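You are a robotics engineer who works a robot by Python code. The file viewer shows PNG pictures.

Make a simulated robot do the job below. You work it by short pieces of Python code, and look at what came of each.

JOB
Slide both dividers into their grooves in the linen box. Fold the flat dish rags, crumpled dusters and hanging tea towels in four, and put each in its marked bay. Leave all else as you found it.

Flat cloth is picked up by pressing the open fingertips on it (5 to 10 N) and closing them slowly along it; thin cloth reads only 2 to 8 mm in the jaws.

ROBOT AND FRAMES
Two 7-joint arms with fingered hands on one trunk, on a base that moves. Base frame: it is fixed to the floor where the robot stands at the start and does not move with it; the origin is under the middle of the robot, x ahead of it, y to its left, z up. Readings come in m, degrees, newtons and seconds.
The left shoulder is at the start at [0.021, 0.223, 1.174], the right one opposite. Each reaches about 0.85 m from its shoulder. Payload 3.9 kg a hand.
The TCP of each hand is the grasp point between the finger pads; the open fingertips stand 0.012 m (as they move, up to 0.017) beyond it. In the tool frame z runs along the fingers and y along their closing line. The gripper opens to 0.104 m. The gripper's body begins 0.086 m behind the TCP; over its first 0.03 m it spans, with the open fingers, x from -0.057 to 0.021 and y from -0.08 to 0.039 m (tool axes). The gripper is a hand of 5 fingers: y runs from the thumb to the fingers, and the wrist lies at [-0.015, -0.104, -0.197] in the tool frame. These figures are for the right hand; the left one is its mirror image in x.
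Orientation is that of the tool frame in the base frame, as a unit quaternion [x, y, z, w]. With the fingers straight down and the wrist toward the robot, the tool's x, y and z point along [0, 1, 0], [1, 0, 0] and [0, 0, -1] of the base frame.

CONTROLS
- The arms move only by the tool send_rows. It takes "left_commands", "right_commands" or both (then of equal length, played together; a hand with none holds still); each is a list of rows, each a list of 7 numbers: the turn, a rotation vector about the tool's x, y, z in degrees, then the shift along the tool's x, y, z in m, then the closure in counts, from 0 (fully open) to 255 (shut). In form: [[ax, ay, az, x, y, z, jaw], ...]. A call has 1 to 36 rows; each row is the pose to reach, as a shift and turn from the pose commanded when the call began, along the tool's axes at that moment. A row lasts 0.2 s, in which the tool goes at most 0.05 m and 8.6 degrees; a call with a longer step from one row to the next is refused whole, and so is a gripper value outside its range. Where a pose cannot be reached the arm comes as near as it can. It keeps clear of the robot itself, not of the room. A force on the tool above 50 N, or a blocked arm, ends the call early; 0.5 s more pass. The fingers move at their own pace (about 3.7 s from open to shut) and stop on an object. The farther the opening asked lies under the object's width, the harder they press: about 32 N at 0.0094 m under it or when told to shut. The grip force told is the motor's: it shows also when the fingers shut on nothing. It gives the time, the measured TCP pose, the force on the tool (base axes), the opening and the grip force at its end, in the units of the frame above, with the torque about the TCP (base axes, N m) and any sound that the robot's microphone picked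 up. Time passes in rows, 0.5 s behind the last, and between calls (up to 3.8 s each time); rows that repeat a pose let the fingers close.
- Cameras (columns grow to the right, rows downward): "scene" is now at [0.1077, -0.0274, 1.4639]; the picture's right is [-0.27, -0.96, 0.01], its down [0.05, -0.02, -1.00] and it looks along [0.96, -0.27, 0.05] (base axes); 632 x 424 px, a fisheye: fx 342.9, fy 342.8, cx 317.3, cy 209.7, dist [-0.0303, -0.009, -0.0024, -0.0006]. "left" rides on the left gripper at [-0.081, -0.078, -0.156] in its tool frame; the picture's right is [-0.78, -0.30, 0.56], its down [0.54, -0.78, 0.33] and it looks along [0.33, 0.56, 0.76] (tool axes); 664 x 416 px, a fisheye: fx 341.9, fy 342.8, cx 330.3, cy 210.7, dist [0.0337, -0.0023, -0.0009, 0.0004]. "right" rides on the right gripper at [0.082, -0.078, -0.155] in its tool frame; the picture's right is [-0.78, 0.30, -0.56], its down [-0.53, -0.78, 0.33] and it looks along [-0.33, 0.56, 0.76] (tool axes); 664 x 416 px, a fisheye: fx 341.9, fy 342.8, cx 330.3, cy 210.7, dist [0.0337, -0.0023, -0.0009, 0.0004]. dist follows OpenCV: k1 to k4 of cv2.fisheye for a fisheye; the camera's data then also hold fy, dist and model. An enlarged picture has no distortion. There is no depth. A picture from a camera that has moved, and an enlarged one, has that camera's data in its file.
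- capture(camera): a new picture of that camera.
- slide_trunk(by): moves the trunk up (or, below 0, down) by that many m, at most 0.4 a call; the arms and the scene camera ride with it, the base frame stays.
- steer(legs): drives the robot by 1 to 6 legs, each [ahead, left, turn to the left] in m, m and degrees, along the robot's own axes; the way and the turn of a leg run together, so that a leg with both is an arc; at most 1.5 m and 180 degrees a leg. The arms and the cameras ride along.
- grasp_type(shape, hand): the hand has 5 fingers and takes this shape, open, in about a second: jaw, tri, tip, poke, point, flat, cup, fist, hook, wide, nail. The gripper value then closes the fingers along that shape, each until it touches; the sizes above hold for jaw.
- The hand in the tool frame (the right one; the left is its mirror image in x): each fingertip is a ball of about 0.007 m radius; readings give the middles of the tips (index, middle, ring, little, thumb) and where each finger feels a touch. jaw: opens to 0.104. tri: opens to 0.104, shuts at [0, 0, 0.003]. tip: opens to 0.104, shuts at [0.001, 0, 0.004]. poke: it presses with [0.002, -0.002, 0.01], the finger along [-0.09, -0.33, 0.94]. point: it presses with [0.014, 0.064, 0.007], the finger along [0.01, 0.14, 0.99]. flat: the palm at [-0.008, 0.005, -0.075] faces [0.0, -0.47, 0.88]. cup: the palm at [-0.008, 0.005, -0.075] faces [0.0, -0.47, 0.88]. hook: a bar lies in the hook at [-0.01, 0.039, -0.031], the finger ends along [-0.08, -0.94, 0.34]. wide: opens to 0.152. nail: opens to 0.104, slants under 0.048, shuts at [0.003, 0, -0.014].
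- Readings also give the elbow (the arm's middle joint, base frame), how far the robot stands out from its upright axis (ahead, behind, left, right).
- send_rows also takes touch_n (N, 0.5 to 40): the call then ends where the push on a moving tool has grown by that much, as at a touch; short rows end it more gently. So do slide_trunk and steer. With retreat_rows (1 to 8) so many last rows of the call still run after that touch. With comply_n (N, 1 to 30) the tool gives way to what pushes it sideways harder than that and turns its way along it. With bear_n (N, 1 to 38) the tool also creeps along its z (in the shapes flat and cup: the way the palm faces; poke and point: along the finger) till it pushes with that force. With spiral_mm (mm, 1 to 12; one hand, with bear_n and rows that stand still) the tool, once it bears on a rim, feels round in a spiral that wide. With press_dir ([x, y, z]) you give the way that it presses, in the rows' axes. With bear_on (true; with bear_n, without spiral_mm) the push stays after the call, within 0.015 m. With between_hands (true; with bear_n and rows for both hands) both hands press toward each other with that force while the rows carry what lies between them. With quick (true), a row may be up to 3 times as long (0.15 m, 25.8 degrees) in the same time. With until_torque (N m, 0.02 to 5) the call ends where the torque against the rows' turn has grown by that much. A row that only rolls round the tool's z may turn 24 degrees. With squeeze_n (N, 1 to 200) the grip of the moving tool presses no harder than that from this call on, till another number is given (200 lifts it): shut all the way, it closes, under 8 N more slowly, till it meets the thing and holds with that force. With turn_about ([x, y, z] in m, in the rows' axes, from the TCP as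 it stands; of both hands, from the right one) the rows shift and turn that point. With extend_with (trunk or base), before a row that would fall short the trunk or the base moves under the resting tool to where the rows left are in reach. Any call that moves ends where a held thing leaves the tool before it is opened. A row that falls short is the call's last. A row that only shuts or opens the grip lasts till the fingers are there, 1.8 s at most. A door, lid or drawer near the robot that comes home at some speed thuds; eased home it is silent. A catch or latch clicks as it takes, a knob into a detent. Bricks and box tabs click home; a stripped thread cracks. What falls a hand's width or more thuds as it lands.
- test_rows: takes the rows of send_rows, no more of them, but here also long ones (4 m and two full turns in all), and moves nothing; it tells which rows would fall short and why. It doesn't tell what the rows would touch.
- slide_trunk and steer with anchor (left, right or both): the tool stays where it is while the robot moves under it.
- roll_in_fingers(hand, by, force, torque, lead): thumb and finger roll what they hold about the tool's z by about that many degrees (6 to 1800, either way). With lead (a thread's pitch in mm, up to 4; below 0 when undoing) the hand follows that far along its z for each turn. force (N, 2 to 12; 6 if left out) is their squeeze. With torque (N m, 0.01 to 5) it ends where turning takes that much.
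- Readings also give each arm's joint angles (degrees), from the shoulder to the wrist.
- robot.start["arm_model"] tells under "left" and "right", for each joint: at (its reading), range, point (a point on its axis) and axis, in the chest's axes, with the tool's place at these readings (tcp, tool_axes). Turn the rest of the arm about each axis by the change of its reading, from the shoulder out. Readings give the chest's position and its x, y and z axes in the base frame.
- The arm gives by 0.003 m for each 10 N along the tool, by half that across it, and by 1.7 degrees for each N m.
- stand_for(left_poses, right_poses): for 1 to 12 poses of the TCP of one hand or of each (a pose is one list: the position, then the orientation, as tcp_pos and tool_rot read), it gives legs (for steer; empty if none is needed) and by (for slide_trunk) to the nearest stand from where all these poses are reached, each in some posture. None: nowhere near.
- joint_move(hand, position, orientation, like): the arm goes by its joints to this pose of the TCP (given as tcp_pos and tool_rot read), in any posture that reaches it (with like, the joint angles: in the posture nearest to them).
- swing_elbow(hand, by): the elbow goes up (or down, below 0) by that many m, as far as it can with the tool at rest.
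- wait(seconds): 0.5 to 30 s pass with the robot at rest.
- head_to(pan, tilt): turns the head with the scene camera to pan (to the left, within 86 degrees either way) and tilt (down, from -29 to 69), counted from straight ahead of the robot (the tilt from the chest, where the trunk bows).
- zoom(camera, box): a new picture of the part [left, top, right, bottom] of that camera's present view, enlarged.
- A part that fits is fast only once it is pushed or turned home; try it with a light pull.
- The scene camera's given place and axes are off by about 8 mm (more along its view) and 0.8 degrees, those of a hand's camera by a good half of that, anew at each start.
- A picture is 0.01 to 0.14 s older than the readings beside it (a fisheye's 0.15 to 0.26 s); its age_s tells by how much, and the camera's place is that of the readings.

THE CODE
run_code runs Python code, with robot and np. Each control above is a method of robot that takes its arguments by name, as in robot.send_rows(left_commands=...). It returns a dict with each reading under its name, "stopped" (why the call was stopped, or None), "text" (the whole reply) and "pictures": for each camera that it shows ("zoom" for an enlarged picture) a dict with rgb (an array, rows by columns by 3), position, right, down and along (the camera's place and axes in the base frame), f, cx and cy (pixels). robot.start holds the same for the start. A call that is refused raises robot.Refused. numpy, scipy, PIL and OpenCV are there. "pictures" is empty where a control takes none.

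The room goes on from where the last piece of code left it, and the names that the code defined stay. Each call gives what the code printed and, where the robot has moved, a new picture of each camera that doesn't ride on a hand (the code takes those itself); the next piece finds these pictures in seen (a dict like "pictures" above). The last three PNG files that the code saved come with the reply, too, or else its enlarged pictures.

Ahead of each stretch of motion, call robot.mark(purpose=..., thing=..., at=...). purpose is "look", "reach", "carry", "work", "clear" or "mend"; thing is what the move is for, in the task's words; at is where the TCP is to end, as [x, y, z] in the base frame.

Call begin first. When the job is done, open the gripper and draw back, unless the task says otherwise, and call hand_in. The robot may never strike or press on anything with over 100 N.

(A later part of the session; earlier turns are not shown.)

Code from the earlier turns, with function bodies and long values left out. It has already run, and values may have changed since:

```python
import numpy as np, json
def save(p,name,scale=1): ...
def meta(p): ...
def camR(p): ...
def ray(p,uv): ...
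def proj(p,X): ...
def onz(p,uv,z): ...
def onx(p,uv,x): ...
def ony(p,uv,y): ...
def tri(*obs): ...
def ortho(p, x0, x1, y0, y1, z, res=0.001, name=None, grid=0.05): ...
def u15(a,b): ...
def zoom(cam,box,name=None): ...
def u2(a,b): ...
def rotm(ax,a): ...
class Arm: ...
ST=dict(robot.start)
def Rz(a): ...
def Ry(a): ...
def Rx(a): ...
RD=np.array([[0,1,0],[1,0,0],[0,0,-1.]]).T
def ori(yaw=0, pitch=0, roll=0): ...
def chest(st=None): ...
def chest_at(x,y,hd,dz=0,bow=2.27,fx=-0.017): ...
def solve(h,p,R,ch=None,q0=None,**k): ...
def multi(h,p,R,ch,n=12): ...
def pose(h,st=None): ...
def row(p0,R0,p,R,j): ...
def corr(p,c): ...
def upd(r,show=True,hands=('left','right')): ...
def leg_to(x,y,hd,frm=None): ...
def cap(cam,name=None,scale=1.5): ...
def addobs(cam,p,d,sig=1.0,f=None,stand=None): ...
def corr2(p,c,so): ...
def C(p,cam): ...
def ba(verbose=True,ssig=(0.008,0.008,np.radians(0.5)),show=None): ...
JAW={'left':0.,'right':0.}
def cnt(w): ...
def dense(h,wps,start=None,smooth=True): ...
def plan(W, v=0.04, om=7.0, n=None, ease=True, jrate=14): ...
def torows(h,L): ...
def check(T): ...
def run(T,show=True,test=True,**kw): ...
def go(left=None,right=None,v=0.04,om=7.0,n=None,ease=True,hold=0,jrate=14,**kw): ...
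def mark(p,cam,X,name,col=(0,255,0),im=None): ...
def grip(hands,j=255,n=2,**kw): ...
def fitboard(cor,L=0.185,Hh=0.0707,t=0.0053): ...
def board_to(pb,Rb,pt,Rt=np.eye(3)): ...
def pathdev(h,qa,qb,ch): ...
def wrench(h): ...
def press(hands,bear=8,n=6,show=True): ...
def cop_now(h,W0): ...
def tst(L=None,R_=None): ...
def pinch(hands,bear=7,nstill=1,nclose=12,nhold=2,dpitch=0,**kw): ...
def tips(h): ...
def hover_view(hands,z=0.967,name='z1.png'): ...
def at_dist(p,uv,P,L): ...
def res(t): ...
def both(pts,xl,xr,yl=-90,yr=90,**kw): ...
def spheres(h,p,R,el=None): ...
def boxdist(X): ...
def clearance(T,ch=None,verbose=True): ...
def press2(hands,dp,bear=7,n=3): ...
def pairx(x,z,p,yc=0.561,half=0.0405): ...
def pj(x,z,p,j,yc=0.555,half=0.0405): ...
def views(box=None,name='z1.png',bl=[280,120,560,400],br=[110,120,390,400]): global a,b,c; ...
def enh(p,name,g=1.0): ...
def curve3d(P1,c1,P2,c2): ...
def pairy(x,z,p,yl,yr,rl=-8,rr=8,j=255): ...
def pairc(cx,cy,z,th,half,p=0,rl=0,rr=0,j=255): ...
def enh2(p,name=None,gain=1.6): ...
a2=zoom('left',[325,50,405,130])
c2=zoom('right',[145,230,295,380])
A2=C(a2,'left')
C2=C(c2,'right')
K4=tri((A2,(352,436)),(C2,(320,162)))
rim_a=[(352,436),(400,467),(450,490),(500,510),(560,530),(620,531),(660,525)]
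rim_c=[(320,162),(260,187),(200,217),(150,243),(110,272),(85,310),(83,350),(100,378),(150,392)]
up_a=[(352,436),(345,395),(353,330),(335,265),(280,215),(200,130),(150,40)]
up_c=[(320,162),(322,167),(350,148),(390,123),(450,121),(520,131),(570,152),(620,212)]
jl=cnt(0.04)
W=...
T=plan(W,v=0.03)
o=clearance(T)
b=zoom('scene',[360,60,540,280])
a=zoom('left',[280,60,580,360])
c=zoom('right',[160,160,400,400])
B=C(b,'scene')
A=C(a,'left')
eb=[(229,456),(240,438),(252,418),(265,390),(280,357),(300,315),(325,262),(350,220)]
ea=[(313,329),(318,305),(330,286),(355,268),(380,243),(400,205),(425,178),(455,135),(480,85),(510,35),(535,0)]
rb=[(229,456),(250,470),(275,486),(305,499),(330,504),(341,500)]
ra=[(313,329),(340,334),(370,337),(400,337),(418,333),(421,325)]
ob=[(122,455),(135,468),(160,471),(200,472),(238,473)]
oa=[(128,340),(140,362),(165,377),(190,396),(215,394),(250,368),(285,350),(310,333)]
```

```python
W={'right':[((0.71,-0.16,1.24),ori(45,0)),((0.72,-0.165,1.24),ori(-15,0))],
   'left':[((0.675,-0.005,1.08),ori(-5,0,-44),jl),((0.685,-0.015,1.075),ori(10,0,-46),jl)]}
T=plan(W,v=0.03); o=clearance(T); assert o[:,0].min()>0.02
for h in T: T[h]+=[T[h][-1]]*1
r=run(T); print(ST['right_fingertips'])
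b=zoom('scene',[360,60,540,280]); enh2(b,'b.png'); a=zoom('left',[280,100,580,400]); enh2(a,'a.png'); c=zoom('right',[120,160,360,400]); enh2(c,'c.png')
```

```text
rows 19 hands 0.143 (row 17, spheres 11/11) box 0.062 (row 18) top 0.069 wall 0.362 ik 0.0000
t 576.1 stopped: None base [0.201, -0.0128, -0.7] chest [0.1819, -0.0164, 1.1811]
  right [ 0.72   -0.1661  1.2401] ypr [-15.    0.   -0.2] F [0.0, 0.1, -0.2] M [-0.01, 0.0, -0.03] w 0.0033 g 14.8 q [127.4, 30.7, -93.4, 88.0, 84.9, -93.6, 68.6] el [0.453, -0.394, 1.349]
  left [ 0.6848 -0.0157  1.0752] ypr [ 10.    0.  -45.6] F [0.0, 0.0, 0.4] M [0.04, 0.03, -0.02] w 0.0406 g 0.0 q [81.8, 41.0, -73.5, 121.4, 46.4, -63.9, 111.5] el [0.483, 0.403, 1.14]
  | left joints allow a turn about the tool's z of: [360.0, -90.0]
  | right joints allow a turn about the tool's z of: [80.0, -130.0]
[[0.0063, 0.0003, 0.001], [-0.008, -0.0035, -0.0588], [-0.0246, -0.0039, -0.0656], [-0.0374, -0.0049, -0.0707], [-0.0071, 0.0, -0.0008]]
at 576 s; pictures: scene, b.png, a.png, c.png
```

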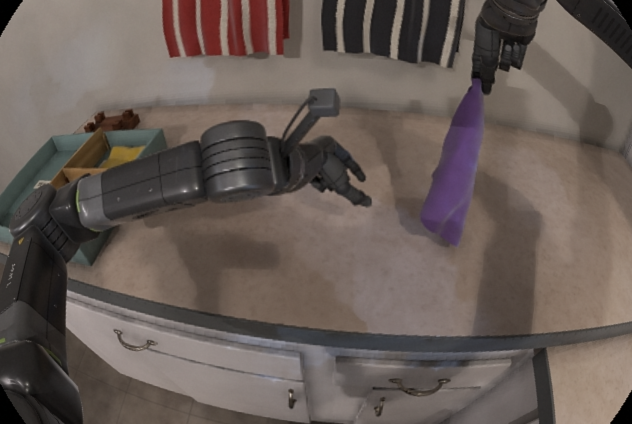

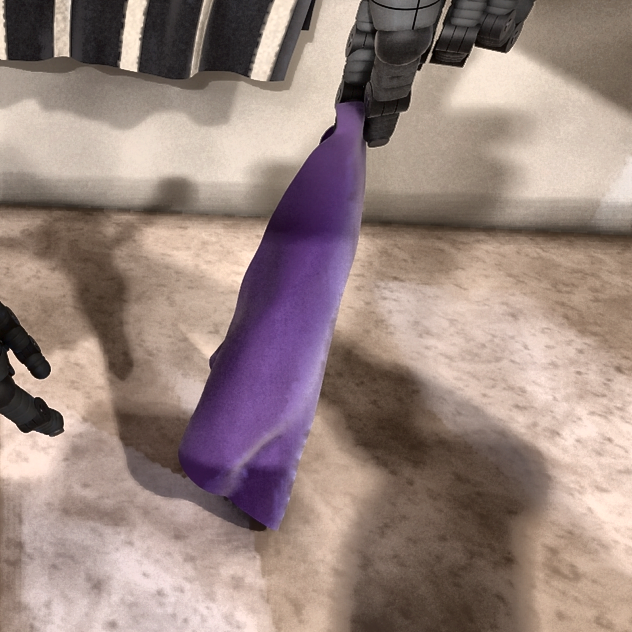

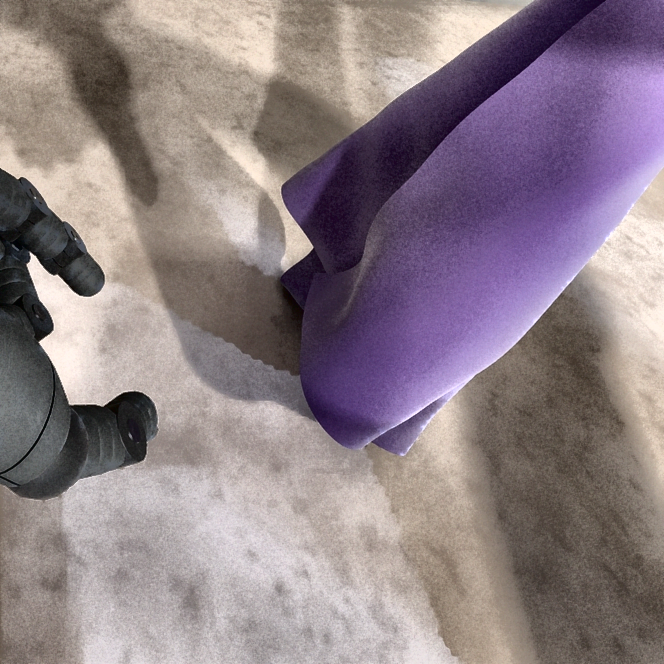

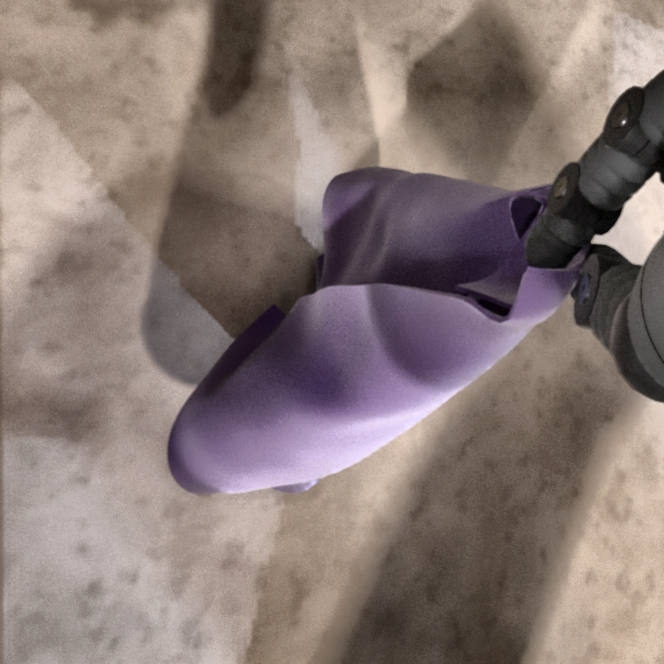

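```python
B=C(b,'scene');A=C(a,'left');Rr=C(c,'right')
print('K4',tri((A,(315,271)),(Rr,(275,306))))
ra=[(315,271),(306,305),(301,345),(302,385),(312,415),(332,440),(355,449)]; rc=[(275,306),(240,337),(205,378),(180,412),(168,450),(175,480),(200,494)]
for q in curve3d(A,ra,Rr,rc): print('rim',q)
ea=[(335,272),(358,262),(368,230),(390,197),(420,168),(450,130),(500,88),(550,45)]; ec=[(275,306),(287,311),(305,295),(335,285),(380,283),(430,290),(470,297),(505,320)]
for q in curve3d(A,ea,Rr,ec): print('edge',q)
oa=[(282,190),(295,220),(313,248),(326,272)]; oc=[(345,171),(326,188),(323,230),(324,265),(322,287)]
for q in curve3d(A,oa,Rr,oc): print('other',q)
```

```text
K4 (array([ 0.7295, -0.1306,  1.0453]), [0.001, 0.001])
rim ([0.7295, -0.1306, 1.0453], 0.001)
rim ([0.7163, -0.1233, 1.0382], 0.0)
rim ([0.6968, -0.1138, 1.037], 0.0)
rim ([0.6792, -0.1083, 1.0353], 0.0)
rim ([0.6669, -0.109, 1.0334], 0.0001)
rim ([0.657, -0.1154, 1.0308], 0.0)
rim ([0.6531, -0.1254, 1.029], 0.0001)
edge ([0.7536, -0.1703, 1.0091], 0.0001)
edge ([0.7562, -0.183, 1.0145], 0.0)
edge ([0.7196, -0.1265, 1.0901], 0.0)
edge ([0.7155, -0.119, 1.1145], 0.0)
edge ([0.7118, -0.1165, 1.1331], 0.0)
edge ([0.7084, -0.1116, 1.1526], 0.0)
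edge ([0.7043, -0.111, 1.1712], 0.0)
edge ([0.7145, -0.1281, 1.1788], 0.0)
other ([0.7998, -0.1468, 1.0258], 0.0)
other ([0.7771, -0.1463, 1.0263], 0.0001)
other ([0.7594, -0.1515, 1.024], 0.0)
other ([0.7463, -0.155, 1.0208], 0.0005)
at 576 s; pictures: none, as the robot has not moved
```

```python
r=grip(['right'],255,1,squeeze_n=7)
jl=cnt(0.03); RL=ori(-85,30,-22)
W={'left':[((0.73,-0.03,1.09),ori(-40,15,-34),jl),((0.755,-0.085,1.10),RL,jl)]}
print(tst(W['left']+[((0.712,-0.1215,1.062),RL)]))
T=plan(W,v=0.03); o=clearance(T); assert o[:,0].min()>0.015
r=run(T); print(ST['right_fingertips'])
b=zoom('scene',[360,60,540,280]); enh2(b,'b.png'); a=zoom('left',[280,100,580,400]); enh2(a,'a.png'); c=zoom('right',[120,160,360,400]); enh2(c,'c.png')
```

```text
t 577.2 stopped: None base [0.201, -0.0128, -0.7] chest [0.1819, -0.0163, 1.1811]
  right [ 0.7201 -0.1657  1.24  ] ypr [-15.    0.   -0.2] F [0.1, 0.1, -0.3] M [-0.01, 0.01, -0.03] w 0.0016 g 8.3 q [127.4, 30.7, -93.3, 88.0, 84.9, -93.5, 68.6] el [0.453, -0.394, 1.349]
  | left_mean force: [-0.05, 0.07, 0.4]
  | right_mean force: [-0.03, 0.08, -0.23]
  | right joints allow a turn about the tool's z of: [80.0, -130.0]
every row is in reach
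rows 16 hands 0.095 (row 15, spheres 2/0) box 0.069 (row 1) top 0.066 wall 0.263 ik 0.0000
t 581.7 stopped: None base [0.201, -0.0128, -0.7] chest [0.1827, -0.0169, 1.1811]
  left [ 0.7551 -0.0847  1.1006] ypr [-85.1  30.  -21.7] F [0.2, 0.2, -0.1] M [-0.02, 0.02, -0.04] w 0.0298 g 0.0 q [84.2, 5.7, -55.5, 37.1, 125.3, -82.8, -53.5] el [0.55, 0.217, 1.147]
  | left joints allow a turn about the tool's z of: [10.0, -150.0]
[[0.0019, 0.0029, 0.0021], [-0.0078, -0.0018, -0.0583], [-0.0246, -0.0039, -0.0656], [-0.0374, -0.0049, -0.0707], [-0.0116, -0.0004, -0.0004]]
at 583 s; pictures: scene, b.png, a.png, c.png
```

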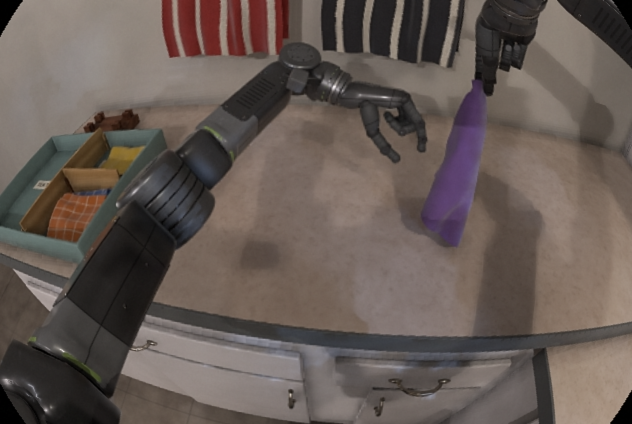

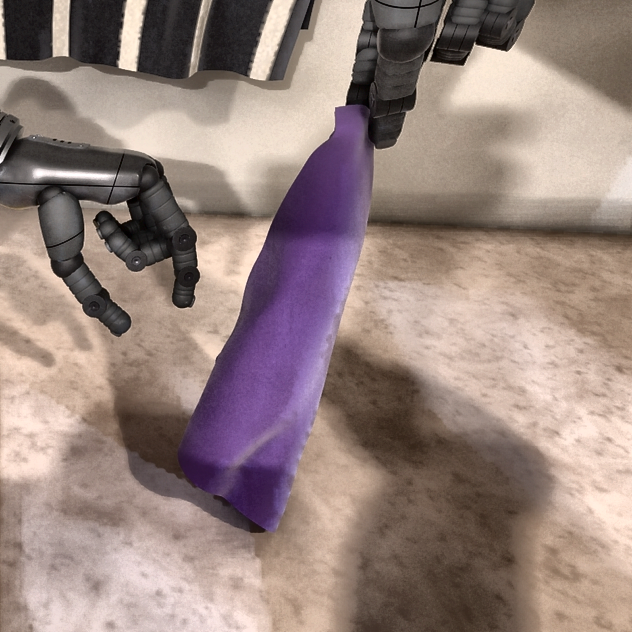

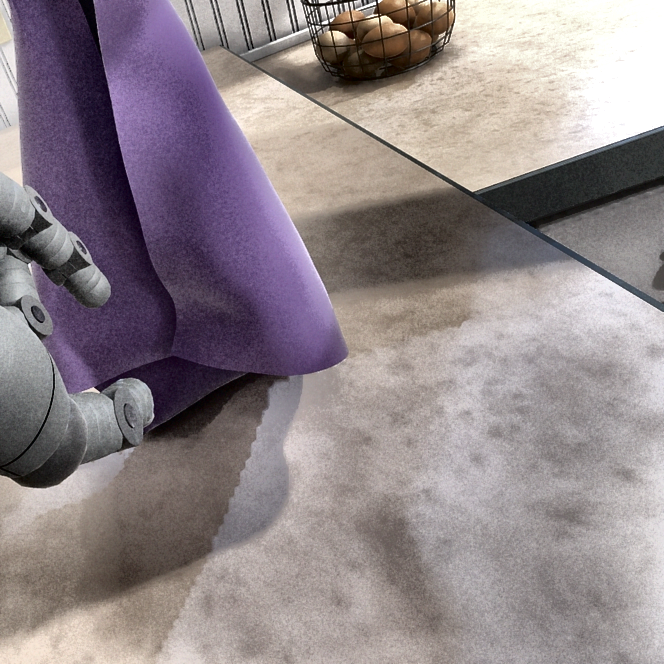

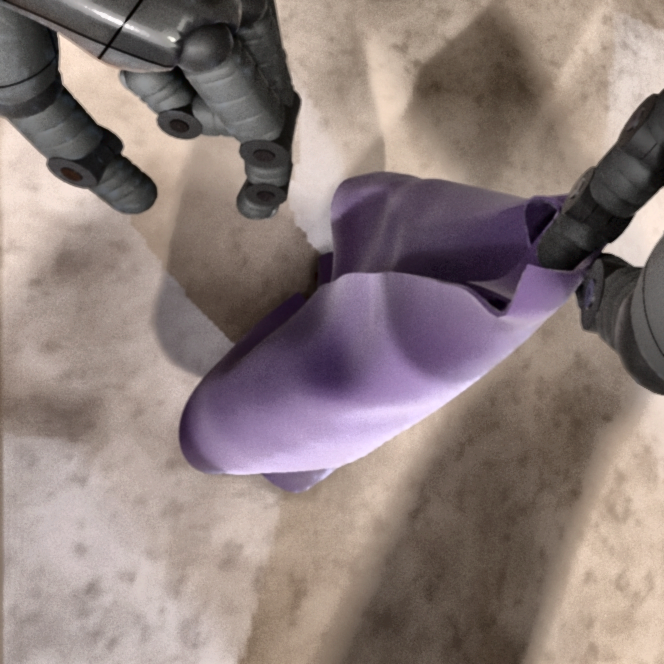

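```python
B=C(b,'scene');A=C(a,'left');Rr=C(c,'right')
print('K4',tri((A,(172,356)),(Rr,(298,293))))
ra=[(172,356),(205,364),(245,372),(285,377),(320,373),(345,360)]; rc=[(298,293),(262,320),(225,350),(195,383),(180,420),(185,455),(210,473)]
for q in curve3d(A,ra,Rr,rc): print('rim',q)
ea=[(176,330),(172,300),(155,268),(142,225),(128,175),(115,115),(103,50)]; ec=[(298,293),(308,297),(325,282),(355,273),(400,274),(450,284),(480,297),(502,314)]
for q in curve3d(A,ea,Rr,ec): print('edge',q)
oa=[(70,392),(95,386),(130,370),(170,357)]; oc=[(355,175),(335,192),(331,230),(332,270),(332,282)]
for q in curve3d(A,oa,Rr,oc): print('other',q)
print(tips('left')[[0,4]])
```

```text
K4 (array([ 0.7379, -0.1417,  1.0371]), [0.0001, 0.0001])
rim ([0.7379, -0.1417, 1.0371], 0.0001)
rim ([0.7246, -0.1311, 1.0357], 0.0)
rim ([0.7094, -0.1197, 1.0345], 0.0)
rim ([0.6948, -0.1121, 1.0321], 0.0001)
rim ([0.6806, -0.1107, 1.0296], 0.0001)
rim ([0.6679, -0.1161, 1.0268], 0.0001)
edge ([0.7329, -0.1379, 1.0543], 0.0012)
edge ([0.7293, -0.1341, 1.0731], 0.0008)
edge ([0.7307, -0.1383, 1.0884], 0.0)
edge ([0.7293, -0.1368, 1.1108], 0.0)
edge ([0.7276, -0.1377, 1.1332], 0.0)
edge ([0.7244, -0.1414, 1.1566], 0.0)
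edge ([0.7202, -0.1507, 1.179], 0.0)
other ([0.7927, -0.1486, 1.0301], 0.0)
other ([0.7802, -0.1502, 1.0273], 0.0)
other ([0.7613, -0.1549, 1.026], 0.0)
other ([0.7444, -0.1573, 1.0255], 0.0044)
[[ 0.7545 -0.1056  1.1087]
 [ 0.7523 -0.0662  1.0872]]
at 583 s; pictures: none, as the robot has not moved
```

```python
r=go(left=[((0.755,-0.1215,1.088),RL),((0.735,-0.1285,1.078),RL),((0.716,-0.127,1.058),RL)],v=0.014)
b=zoom('scene',[390,140,490,250]); enh2(b,'b.png'); a=zoom('left',[280,150,500,370]); enh2(a,'a.png'); c=zoom('right',[150,200,310,360]); enh2(c,'c.png')
```

```text
t 585.7 stopped: None base [0.201, -0.0128, -0.7] chest [0.1827, -0.0172, 1.1809]
  left [ 0.7159 -0.1272  1.058 ] ypr [-85.   29.9 -21.8] F [0.3, -0.2, 0.1] M [0.02, 0.0, -0.07] w 0.0298 g 0.2 q [76.7, 8.2, -58.8, 53.6, 123.6, -71.7, -48.4] el [0.542, 0.231, 1.104]
  | left joints allow a turn about the tool's z of: [20.0, -170.0]
at 586 s; pictures: scene, b.png, a.png, c.png
```

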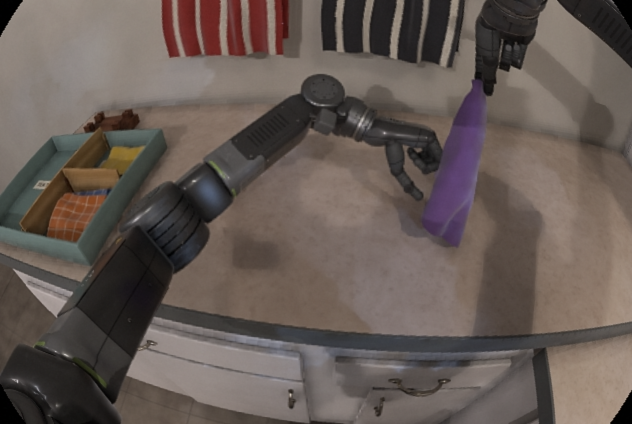

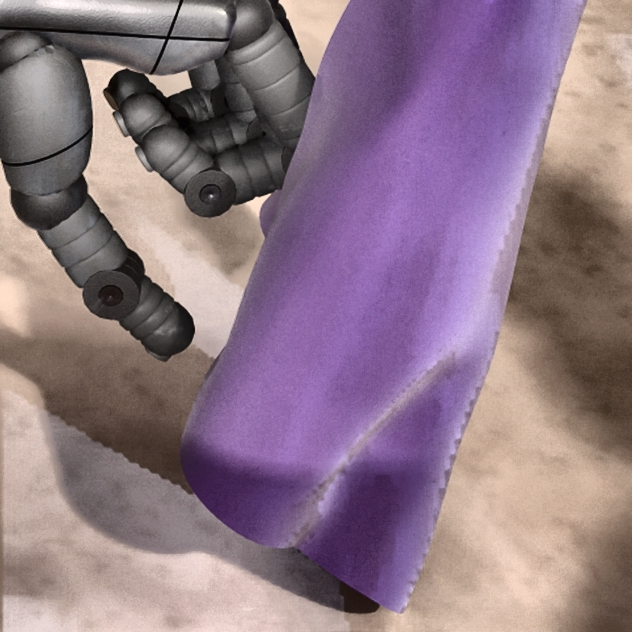

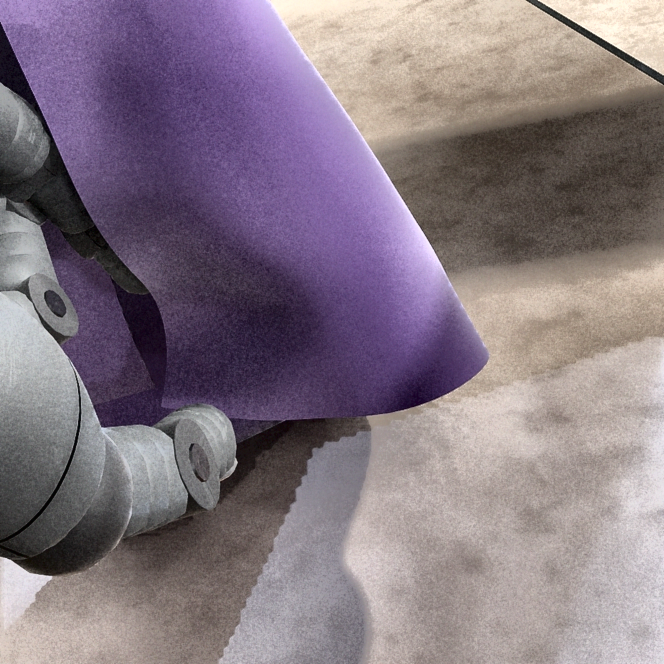

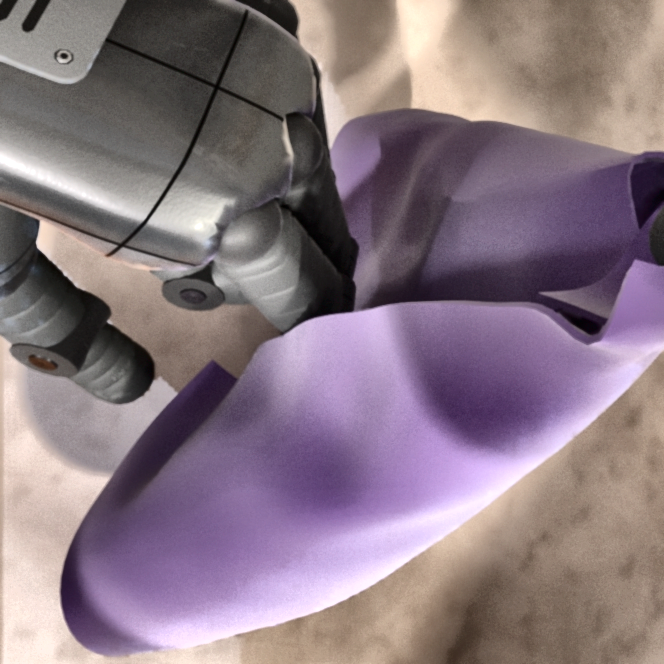

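```python
A=C(a,'left');Rr=C(c,'right')
K4=tri((A,(164,405)),(Rr,(215,361))); print(K4)
ra=[(210,413),(270,419),(340,417),(400,410)]; rc=[(215,361),(180,395),(140,440),(100,495),(70,550),(62,600)]
for q in curve3d(A,ra,Rr,rc): print('rim',q)
ea=[(167,360),(160,315),(140,280),(105,238),(75,190)]; ec=[(215,361),(237,379),(258,347),(285,332),(320,316),(400,302),(480,303)]
for q in curve3d(A,ea,Rr,ec): print('edge',q)
print(tips('left')[[0,4]])
```

```text
(array([ 0.7195, -0.1301,  1.0391]), [0.0003, 0.0003])
rim ([0.7097, -0.1244, 1.0376], 0.0)
rim ([0.6971, -0.118, 1.0363], 0.0)
rim ([0.6828, -0.1127, 1.0359], 0.0001)
rim ([0.6706, -0.1099, 1.0353], 0.0)
edge ([0.7152, -0.1329, 1.0489], 0.0)
edge ([0.7123, -0.1322, 1.0617], 0.0)
edge ([0.712, -0.1259, 1.0761], 0.0)
edge ([0.7158, -0.1304, 1.0858], 0.0001)
edge ([0.7176, -0.1316, 1.098], 0.0)
[[ 0.7153 -0.1481  1.0661]
 [ 0.7131 -0.1086  1.0447]]
at 586 s; pictures: none, as the robot has not moved
```

```python
RL=ori(-76,28,-41); G=np.array([0.711,-0.129,1.054])
q,e,ae,el=solve('left',G,RL); print(q.round(),e,ae, tst([(G,RL)]))
X=spheres('left',G,RL); print(X[[0,2,3,4,6]].round(3))
r=go(left=[(G,RL)],v=0.012,om=5,hold=1)
a=zoom('left',[280,150,500,370]); enh2(a,'a.png'); c=zoom('right',[150,200,310,360]); enh2(c,'c.png'); print(tips('left')[[0,4]])
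```

```text
[ 72.  -1. -40.  40. 112. -85. -40.] 2.737127597257086e-16 1.3425297515502614e-14 every row is in reach
[[ 0.721 -0.141  1.07   0.015]
 [ 0.742 -0.143  1.099  0.015]
 [ 0.756 -0.142  1.094  0.018]
 [ 0.783 -0.118  1.084  0.02 ]
 [ 0.776 -0.093  1.108  0.04 ]]
t 587.2 stopped: None base [0.201, -0.0128, -0.7] chest [0.1828, -0.0173, 1.1809]
  left [ 0.7119 -0.129   1.0548] ypr [-75.9  28.3 -41.4] F [0.3, 0.1, 0.5] M [0.05, -0.02, -0.05] w 0.0298 g 0.0 q [76.2, 2.9, -56.6, 40.3, 129.1, -79.9, -43.0] el [0.542, 0.201, 1.101]
  | left joints allow a turn about the tool's z of: [10.0, -140.0]
[[ 0.7136 -0.1497  1.0632]
 [ 0.7053 -0.1107  1.0425]]
at 587 s; pictures: scene, a.png, c.png
```

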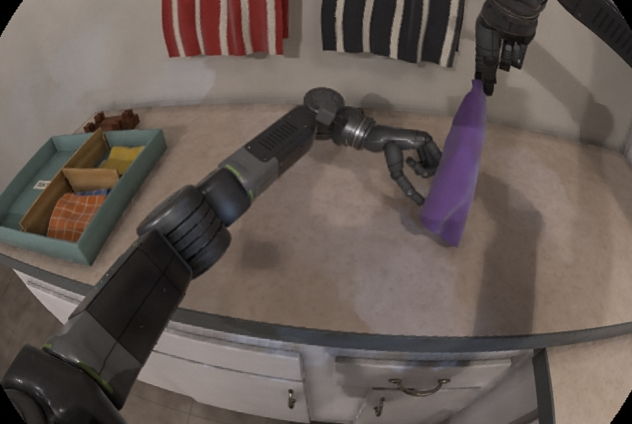

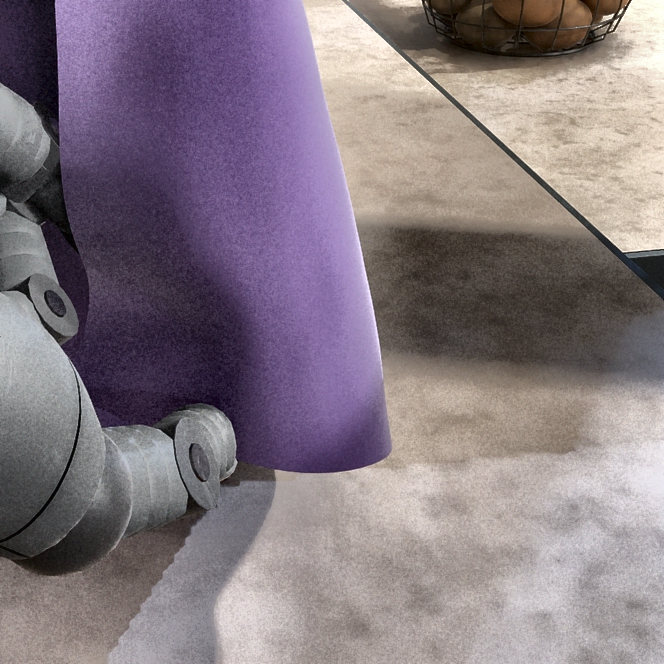

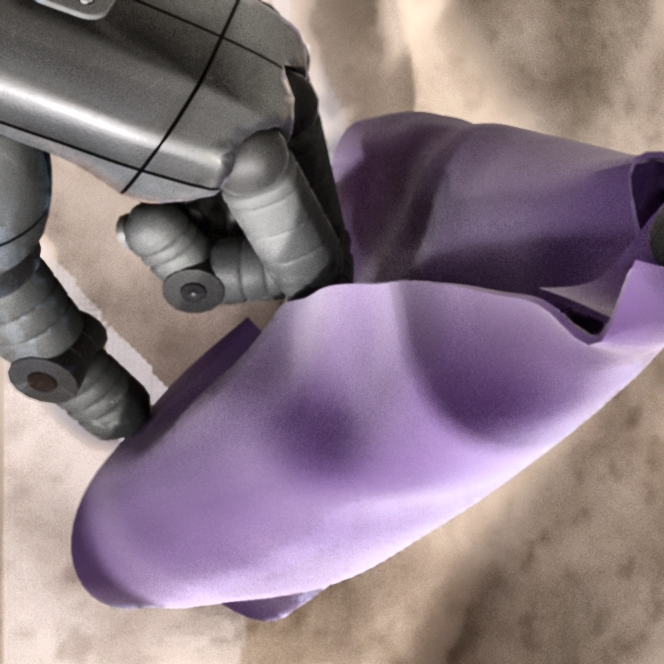

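```python
r=go(left=[(G,RL,255)],n=6,ease=False,hold=3,squeeze_n=10); print(ST['left_fingertips'],ST['right_fingertips'])
a=zoom('left',[280,150,500,370]); enh2(a,'a.png'); c=zoom('right',[150,200,310,360]); enh2(c,'c.png')
```

```text
t 589.2 stopped: None base [0.201, -0.0128, -0.7] chest [0.1828, -0.0173, 1.1809]
  left [ 0.7107 -0.1291  1.0537] ypr [-76.3  27.8 -40.7] F [0.3, -0.2, 0.3] M [0.04, -0.01, -0.07] w 0.0098 g 9.9 q [76.2, 3.2, -56.9, 41.2, 128.6, -79.5, -42.6] el [0.542, 0.203, 1.101]
  | left_mean force: [0.22, -0.17, 0.38]
  | right_mean force: [0.06, -0.04, -0.32]
  | left joints allow a turn about the tool's z of: [10.0, -140.0]
[[-0.0019, 0.005, 0.0021], [0.0091, -0.0015, -0.0592], [0.0256, -0.005, -0.0646], [0.037, -0.0065, -0.0699], [-0.0012, -0.0074, 0.0016]] [[0.0019, 0.0029, 0.0021], [-0.0078, -0.0018, -0.0583], [-0.0246, -0.0039, -0.0656], [-0.0374, -0.0049, -0.0707], [-0.0116, -0.0004, -0.0004]]
at 589 s; pictures: scene, a.png, c.png
```

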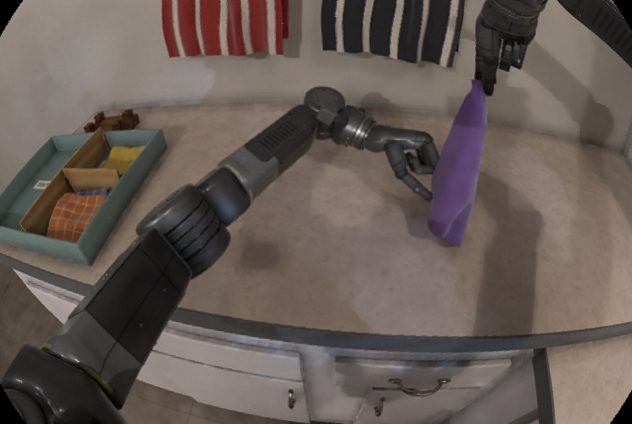

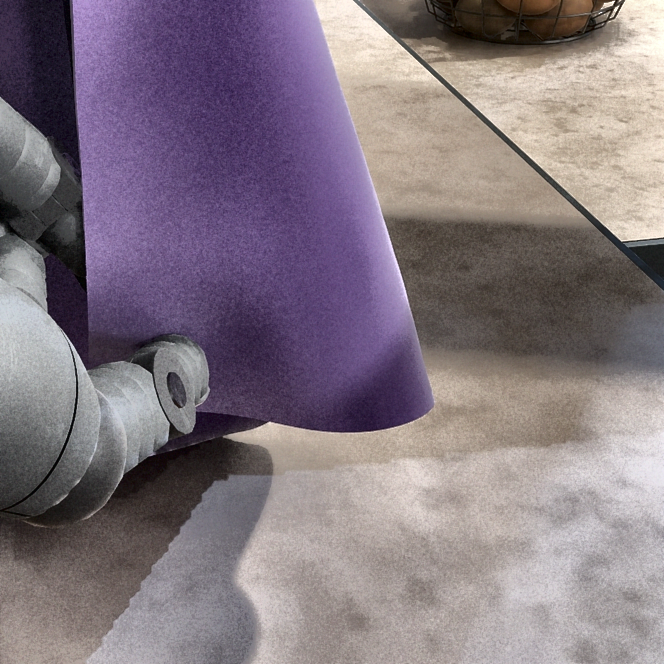

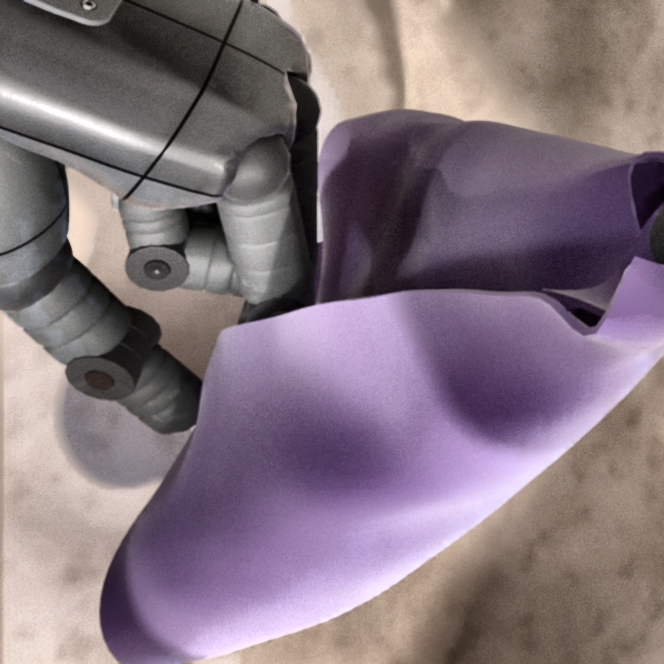

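```python
robot.mark(purpose='work',thing='purple duster, shake out by one edge',at=[0.64,-0.16,1.2])
W={'left':[((0.70,-0.07,1.09),ori(-55,20,-30)),((0.67,0.0,1.16),ori(-25,8,-18)),((0.64,0.03,1.20),ori(0,0,-10))],
   'right':[((0.71,-0.166,1.235),ori(-13,0,2)),((0.675,-0.164,1.215),ori(-8,0,6)),((0.64,-0.16,1.20),ori(-5,0,10))]}
T=plan(W,v=0.025); o=clearance(T); assert o[:,0].min()>0.015
for h in T: T[h]+=[T[h][-1]]*2
r=run(T); print(ST['left_fingertips'][0],ST['left_fingertips'][4],ST['right_fingertips'][0],ST['right_fingertips'][4])
views([320,80,560,300],bl=[260,100,660,416],br=[10,100,410,416]); enh2(b,'b.png')
```

```text
rows 16 hands 0.024 (row 15, spheres 11/11) box 0.089 (row 6) top 0.041 wall 0.291 ik 0.0000
t 593.0 stopped: None base [0.201, -0.0128, -0.7] chest [0.1814, -0.0168, 1.1808]
  left [0.6401 0.031  1.1995] ypr [  0.   -0.  -10.4] F [0.1, -0.8, -0.1] M [0.04, 0.01, -0.01] w 0.0096 g 10.4 q [119.9, 33.9, -82.5, 109.7, 85.1, -87.1, 81.9] el [0.475, 0.369, 1.315]
  right [ 0.6398 -0.1591  1.1995] ypr [-5.   0.  10.2] F [0.2, 0.6, -0.1] M [0.01, 0.03, -0.04] w 0.0004 g 7.0 q [124.8, 46.6, -88.4, 113.3, 88.2, -84.4, 76.0] el [0.415, -0.467, 1.31]
  | left_mean force: [0.1, -0.52, -0.05]
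  | right_mean force: [-0.05, 0.5, -0.12]
  | left joints allow a turn about the tool's z of: [170.0, -130.0]
  | right joints allow a turn about the tool's z of: [140.0, -170.0]
[-0.0019, 0.005, 0.0021] [-0.0012, -0.0074, 0.0016] [0.0019, 0.0029, 0.0021] [-0.0116, -0.0004, -0.0004]
at 594 s; pictures: scene, z1.png, b.png
```

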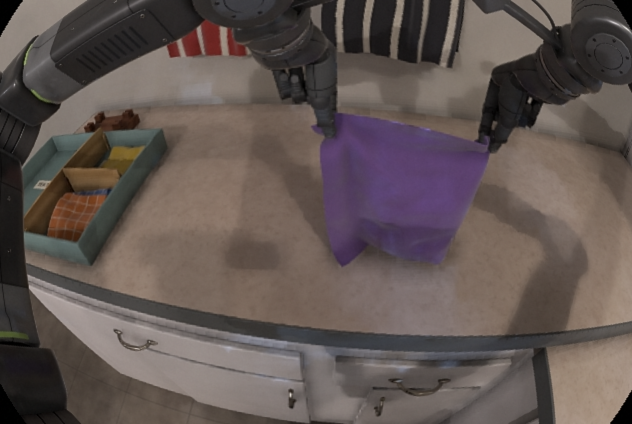

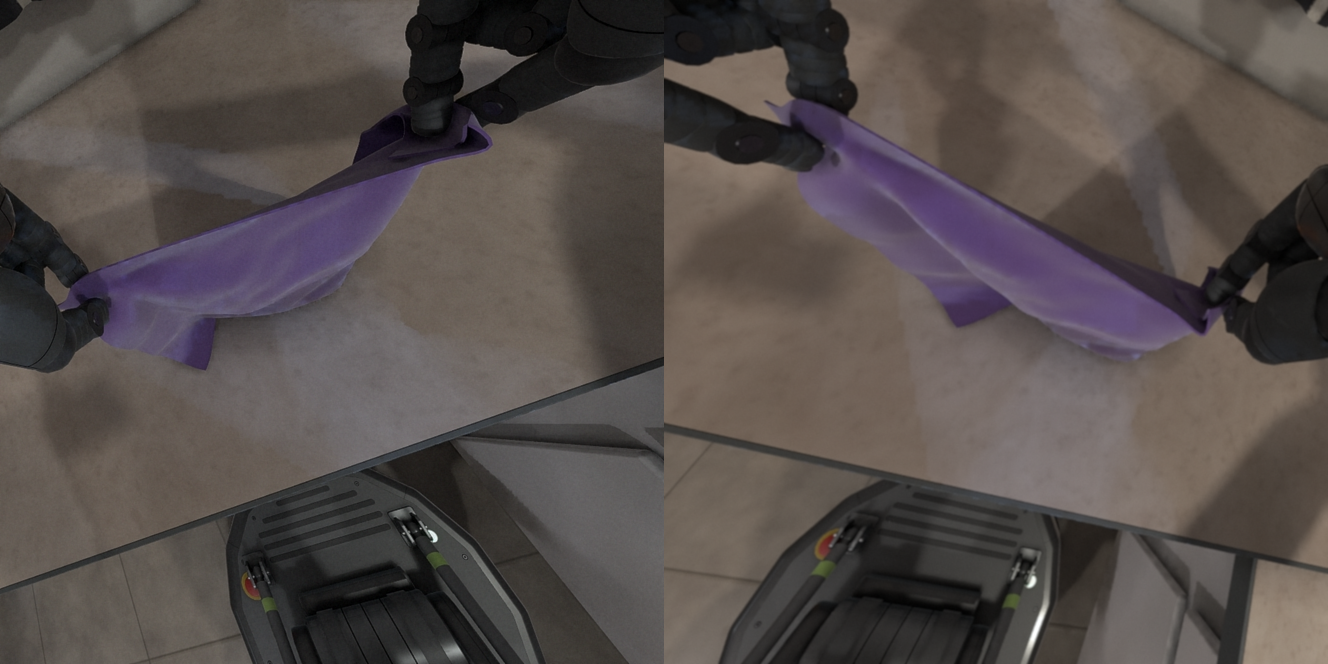

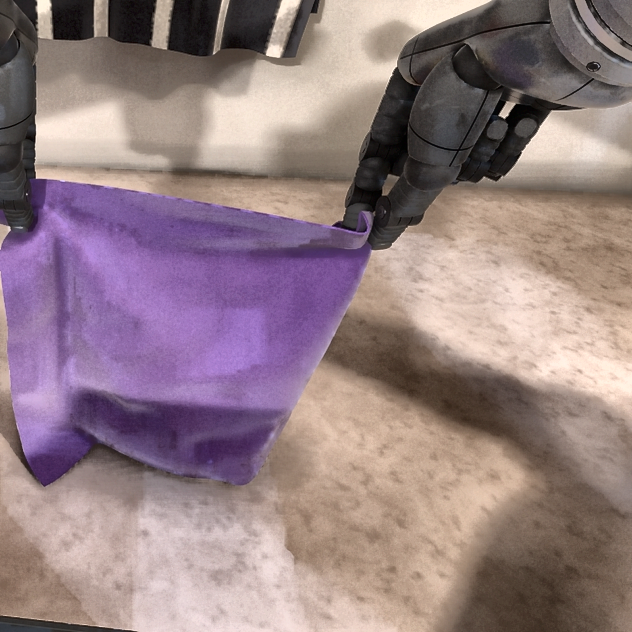

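```python
print(pose('left'),pose('right'),JAW)
a=cap('scene','s.png',2)
```

```text
(array([0.6401, 0.031 , 1.1995]), array([[ 0.    ,  1.    ,  0.    ],
       [ 0.9836,  0.    , -0.1803],
       [-0.1803,  0.    , -0.9836]])) (array([ 0.6398, -0.1591,  1.1995]), array([[ 0.0851,  0.9962,  0.0161],
       [ 0.9804, -0.0866,  0.177 ],
       [ 0.1777,  0.0008, -0.9841]])) {'left': np.float64(255.0), 'right': np.float64(255.0)}
at 595 s; pictures: s.png
```

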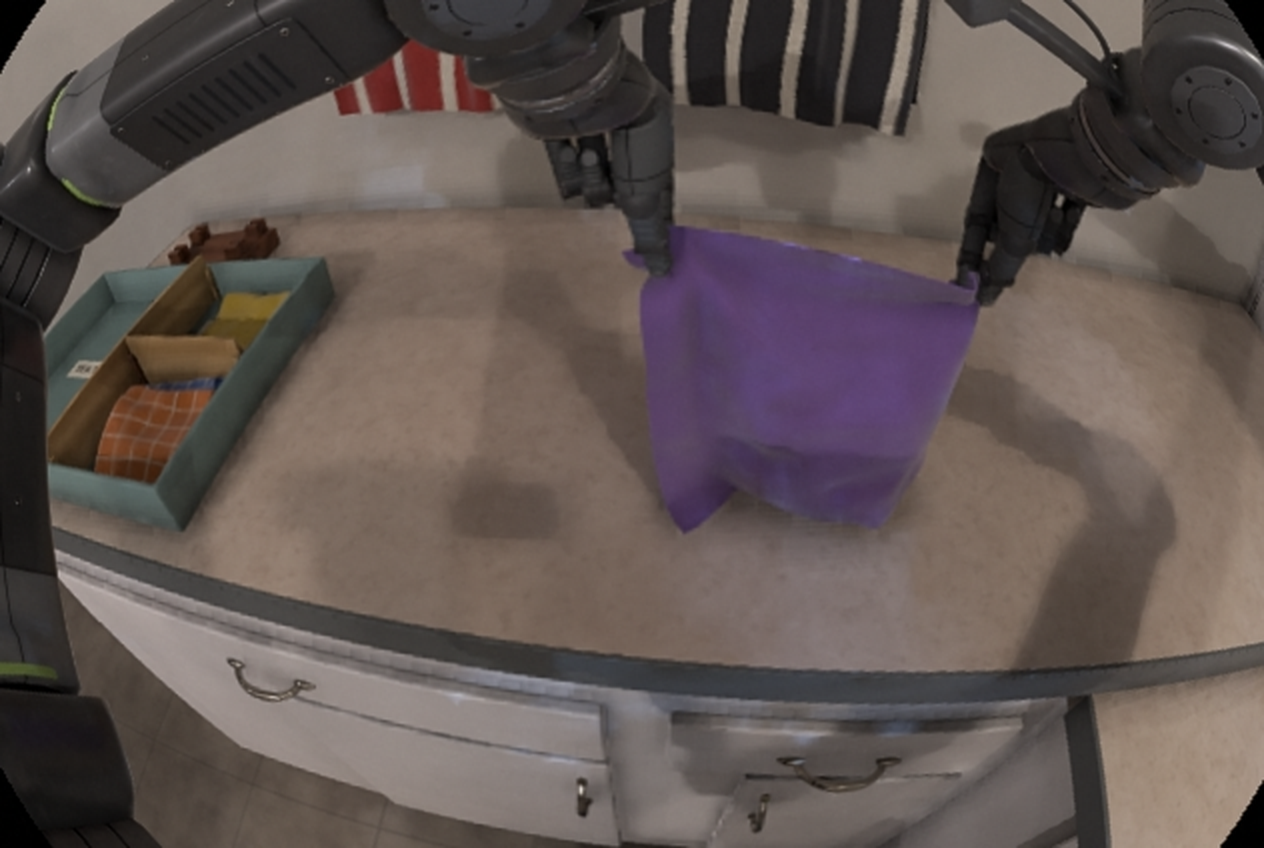

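```python
a=cap('left','l.png',1.8); c=cap('right','r.png',1.8)
b=zoom('scene',[290,90,520,280],'b.png')
```

```text
at 595 s; pictures: l.png, r.png, b.png
```

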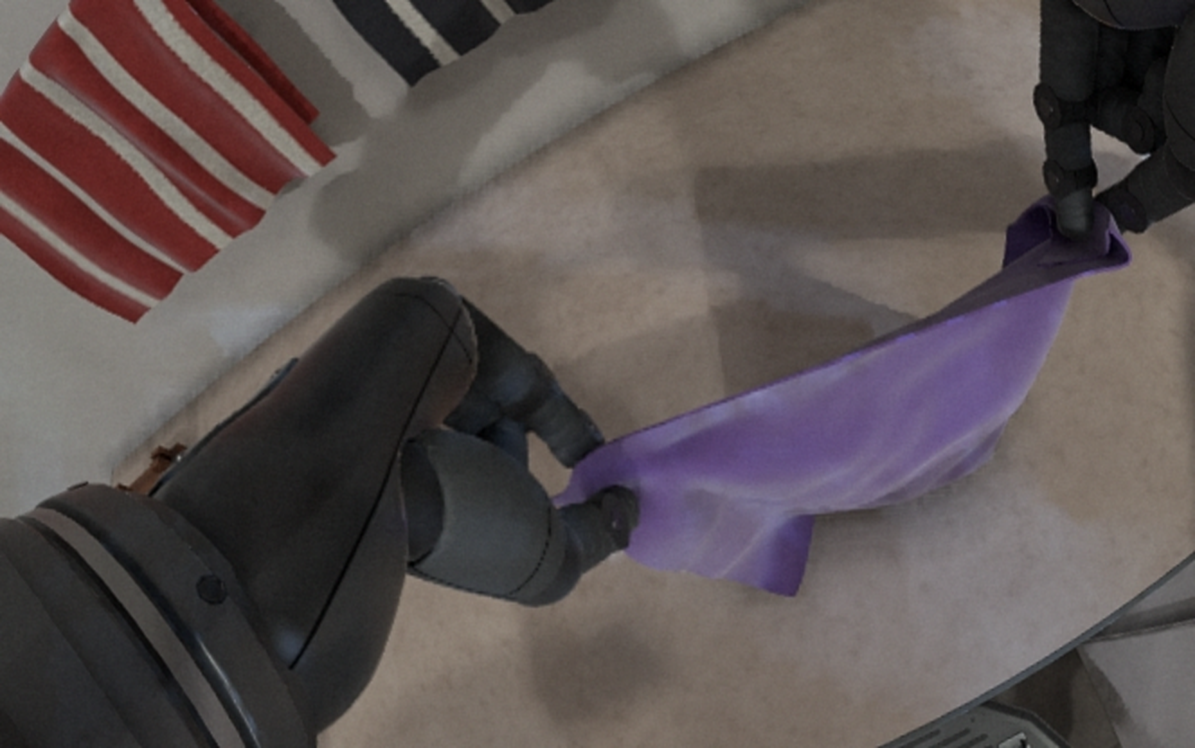

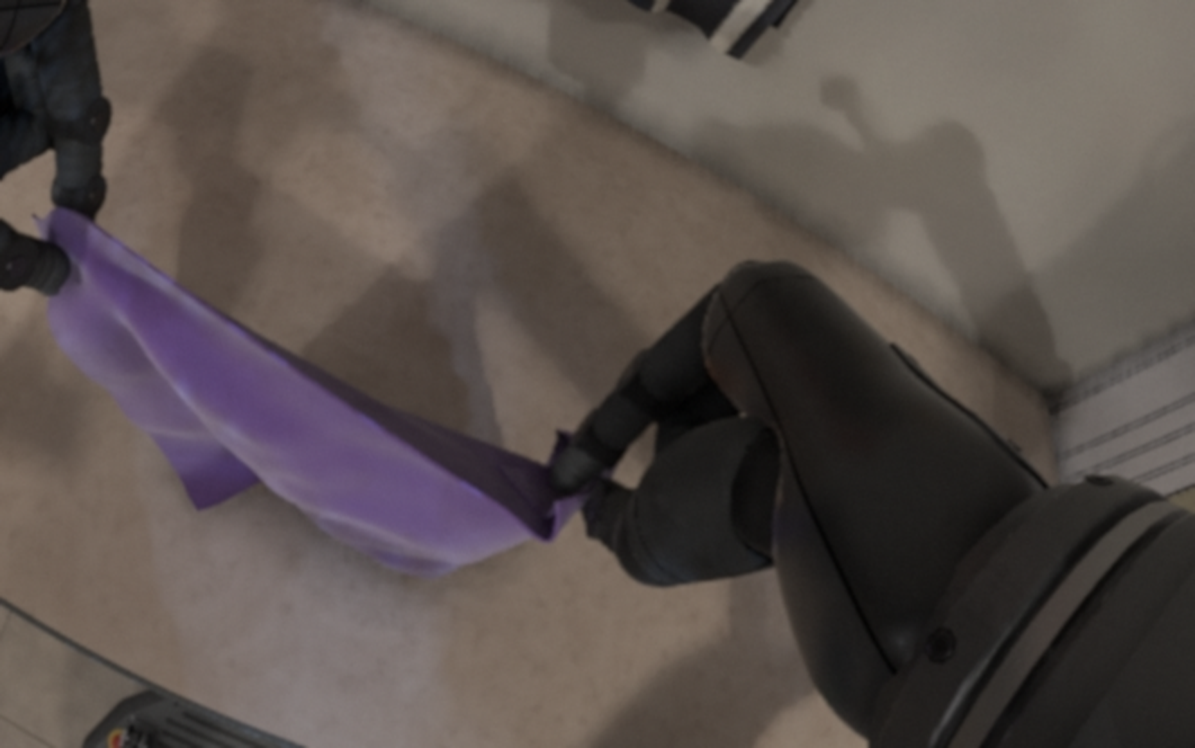

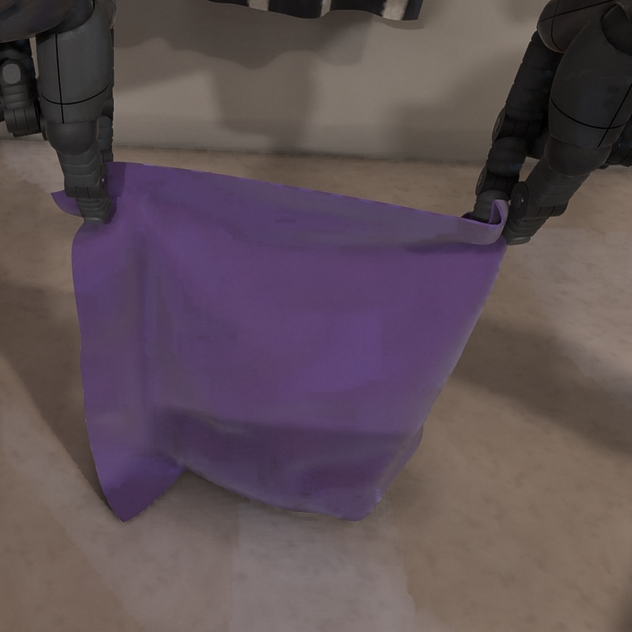

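```python
def oriw(yaw=0,pw=0,rw=0): return Ry(-pw)@Rx(rw)@Rz(yaw)@RD
for yw,rw,rl in [(-35,15,-12),(-45,18,-14),(-55,22,-15)]:
    Lw=[((0.56,0.031,1.215),oriw(0,-9,(rl-10)/2),255),((0.475,0.031,1.20),oriw(0,-18,rl),255),((0.478,0.031,1.12),oriw(0,-21,rl),255)]
    Rw=[((0.56,-0.159,1.215),oriw(yw/2,-9,(rw+10)/2),255),((0.475,-0.159,1.20),oriw(yw,-18,rw),255),((0.478,-0.159,1.12),oriw(yw,-21,rw),255)]
    T=plan({'left':Lw,'right':Rw},0.025,5)
    clearance(T)
    print(tst([w[:2] for w in Lw],[w[:2] for w in Rw]))
```

```text
rows 13 hands 0.025 (row 1, spheres 11/11) box 0.263 (row 12) top 0.160 wall 0.451 ik 0.0000
every row is in reach
rows 15 hands 0.026 (row 0, spheres 11/11) box 0.256 (row 14) top 0.158 wall 0.449 ik 0.0000
every row is in reach
rows 18 hands 0.026 (row 0, spheres 11/11) box 0.253 (row 17) top 0.156 wall 0.448 ik 0.0000
every row is in reach
at 595 s; pictures: scene
```

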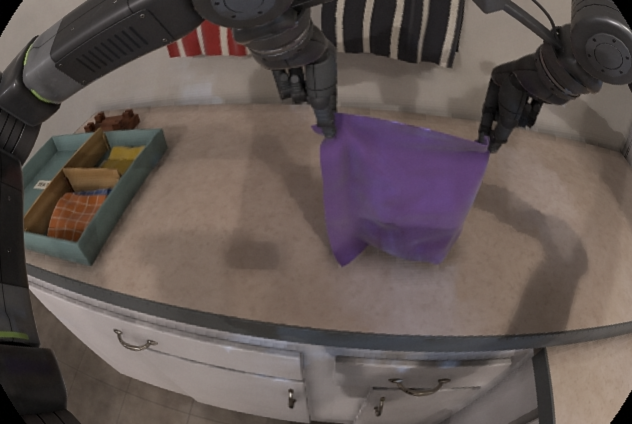

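```python
robot.mark(purpose='work',thing='purple duster',at=[0.47,-0.159,1.21])
yw,rw,rl=-50,20,-14
Lw=[((0.56,0.031,1.222),oriw(0,-9,(rl-10)/2),255),((0.468,0.031,1.215),oriw(0,-18,rl),255)]
Rw=[((0.56,-0.159,1.222),oriw(yw/2,-9,(rw+10)/2),255),((0.468,-0.159,1.215),oriw(yw,-18,rw),255)]
r=go(left=Lw,right=Rw,v=0.022,om=5,hold=1)
a=cap('left','l.png',1.8); c=cap('right','r.png',1.8)
```

```text
t 598.3 stopped: None base [0.201, -0.0128, -0.7] chest [0.1805, -0.0166, 1.181]
  left [0.4675 0.0311 1.2155] ypr [  0.2 -18.1 -13.7] F [0.4, -0.2, 0.2] M [0.04, 0.05, -0.03] w 0.0096 g 9.8 q [126.5, 36.4, -72.1, 122.4, 114.7, -94.7, 100.5] el [0.449, 0.382, 1.341]
  right [ 0.4681 -0.1588  1.2147] ypr [-53.5 -26.4  -1.8] F [0.6, 0.0, -0.2] M [0.01, 0.08, -0.03] w 0.0003 g 6.9 q [142.2, 41.7, -93.5, 117.4, 129.9, -106.9, 128.4] el [0.38, -0.446, 1.378]
  | left joints allow a turn about the tool's z of: [200.0, -110.0]
  | right joints allow a turn about the tool's z of: [70.0, -230.0]
at 599 s; pictures: scene, l.png, r.png
```

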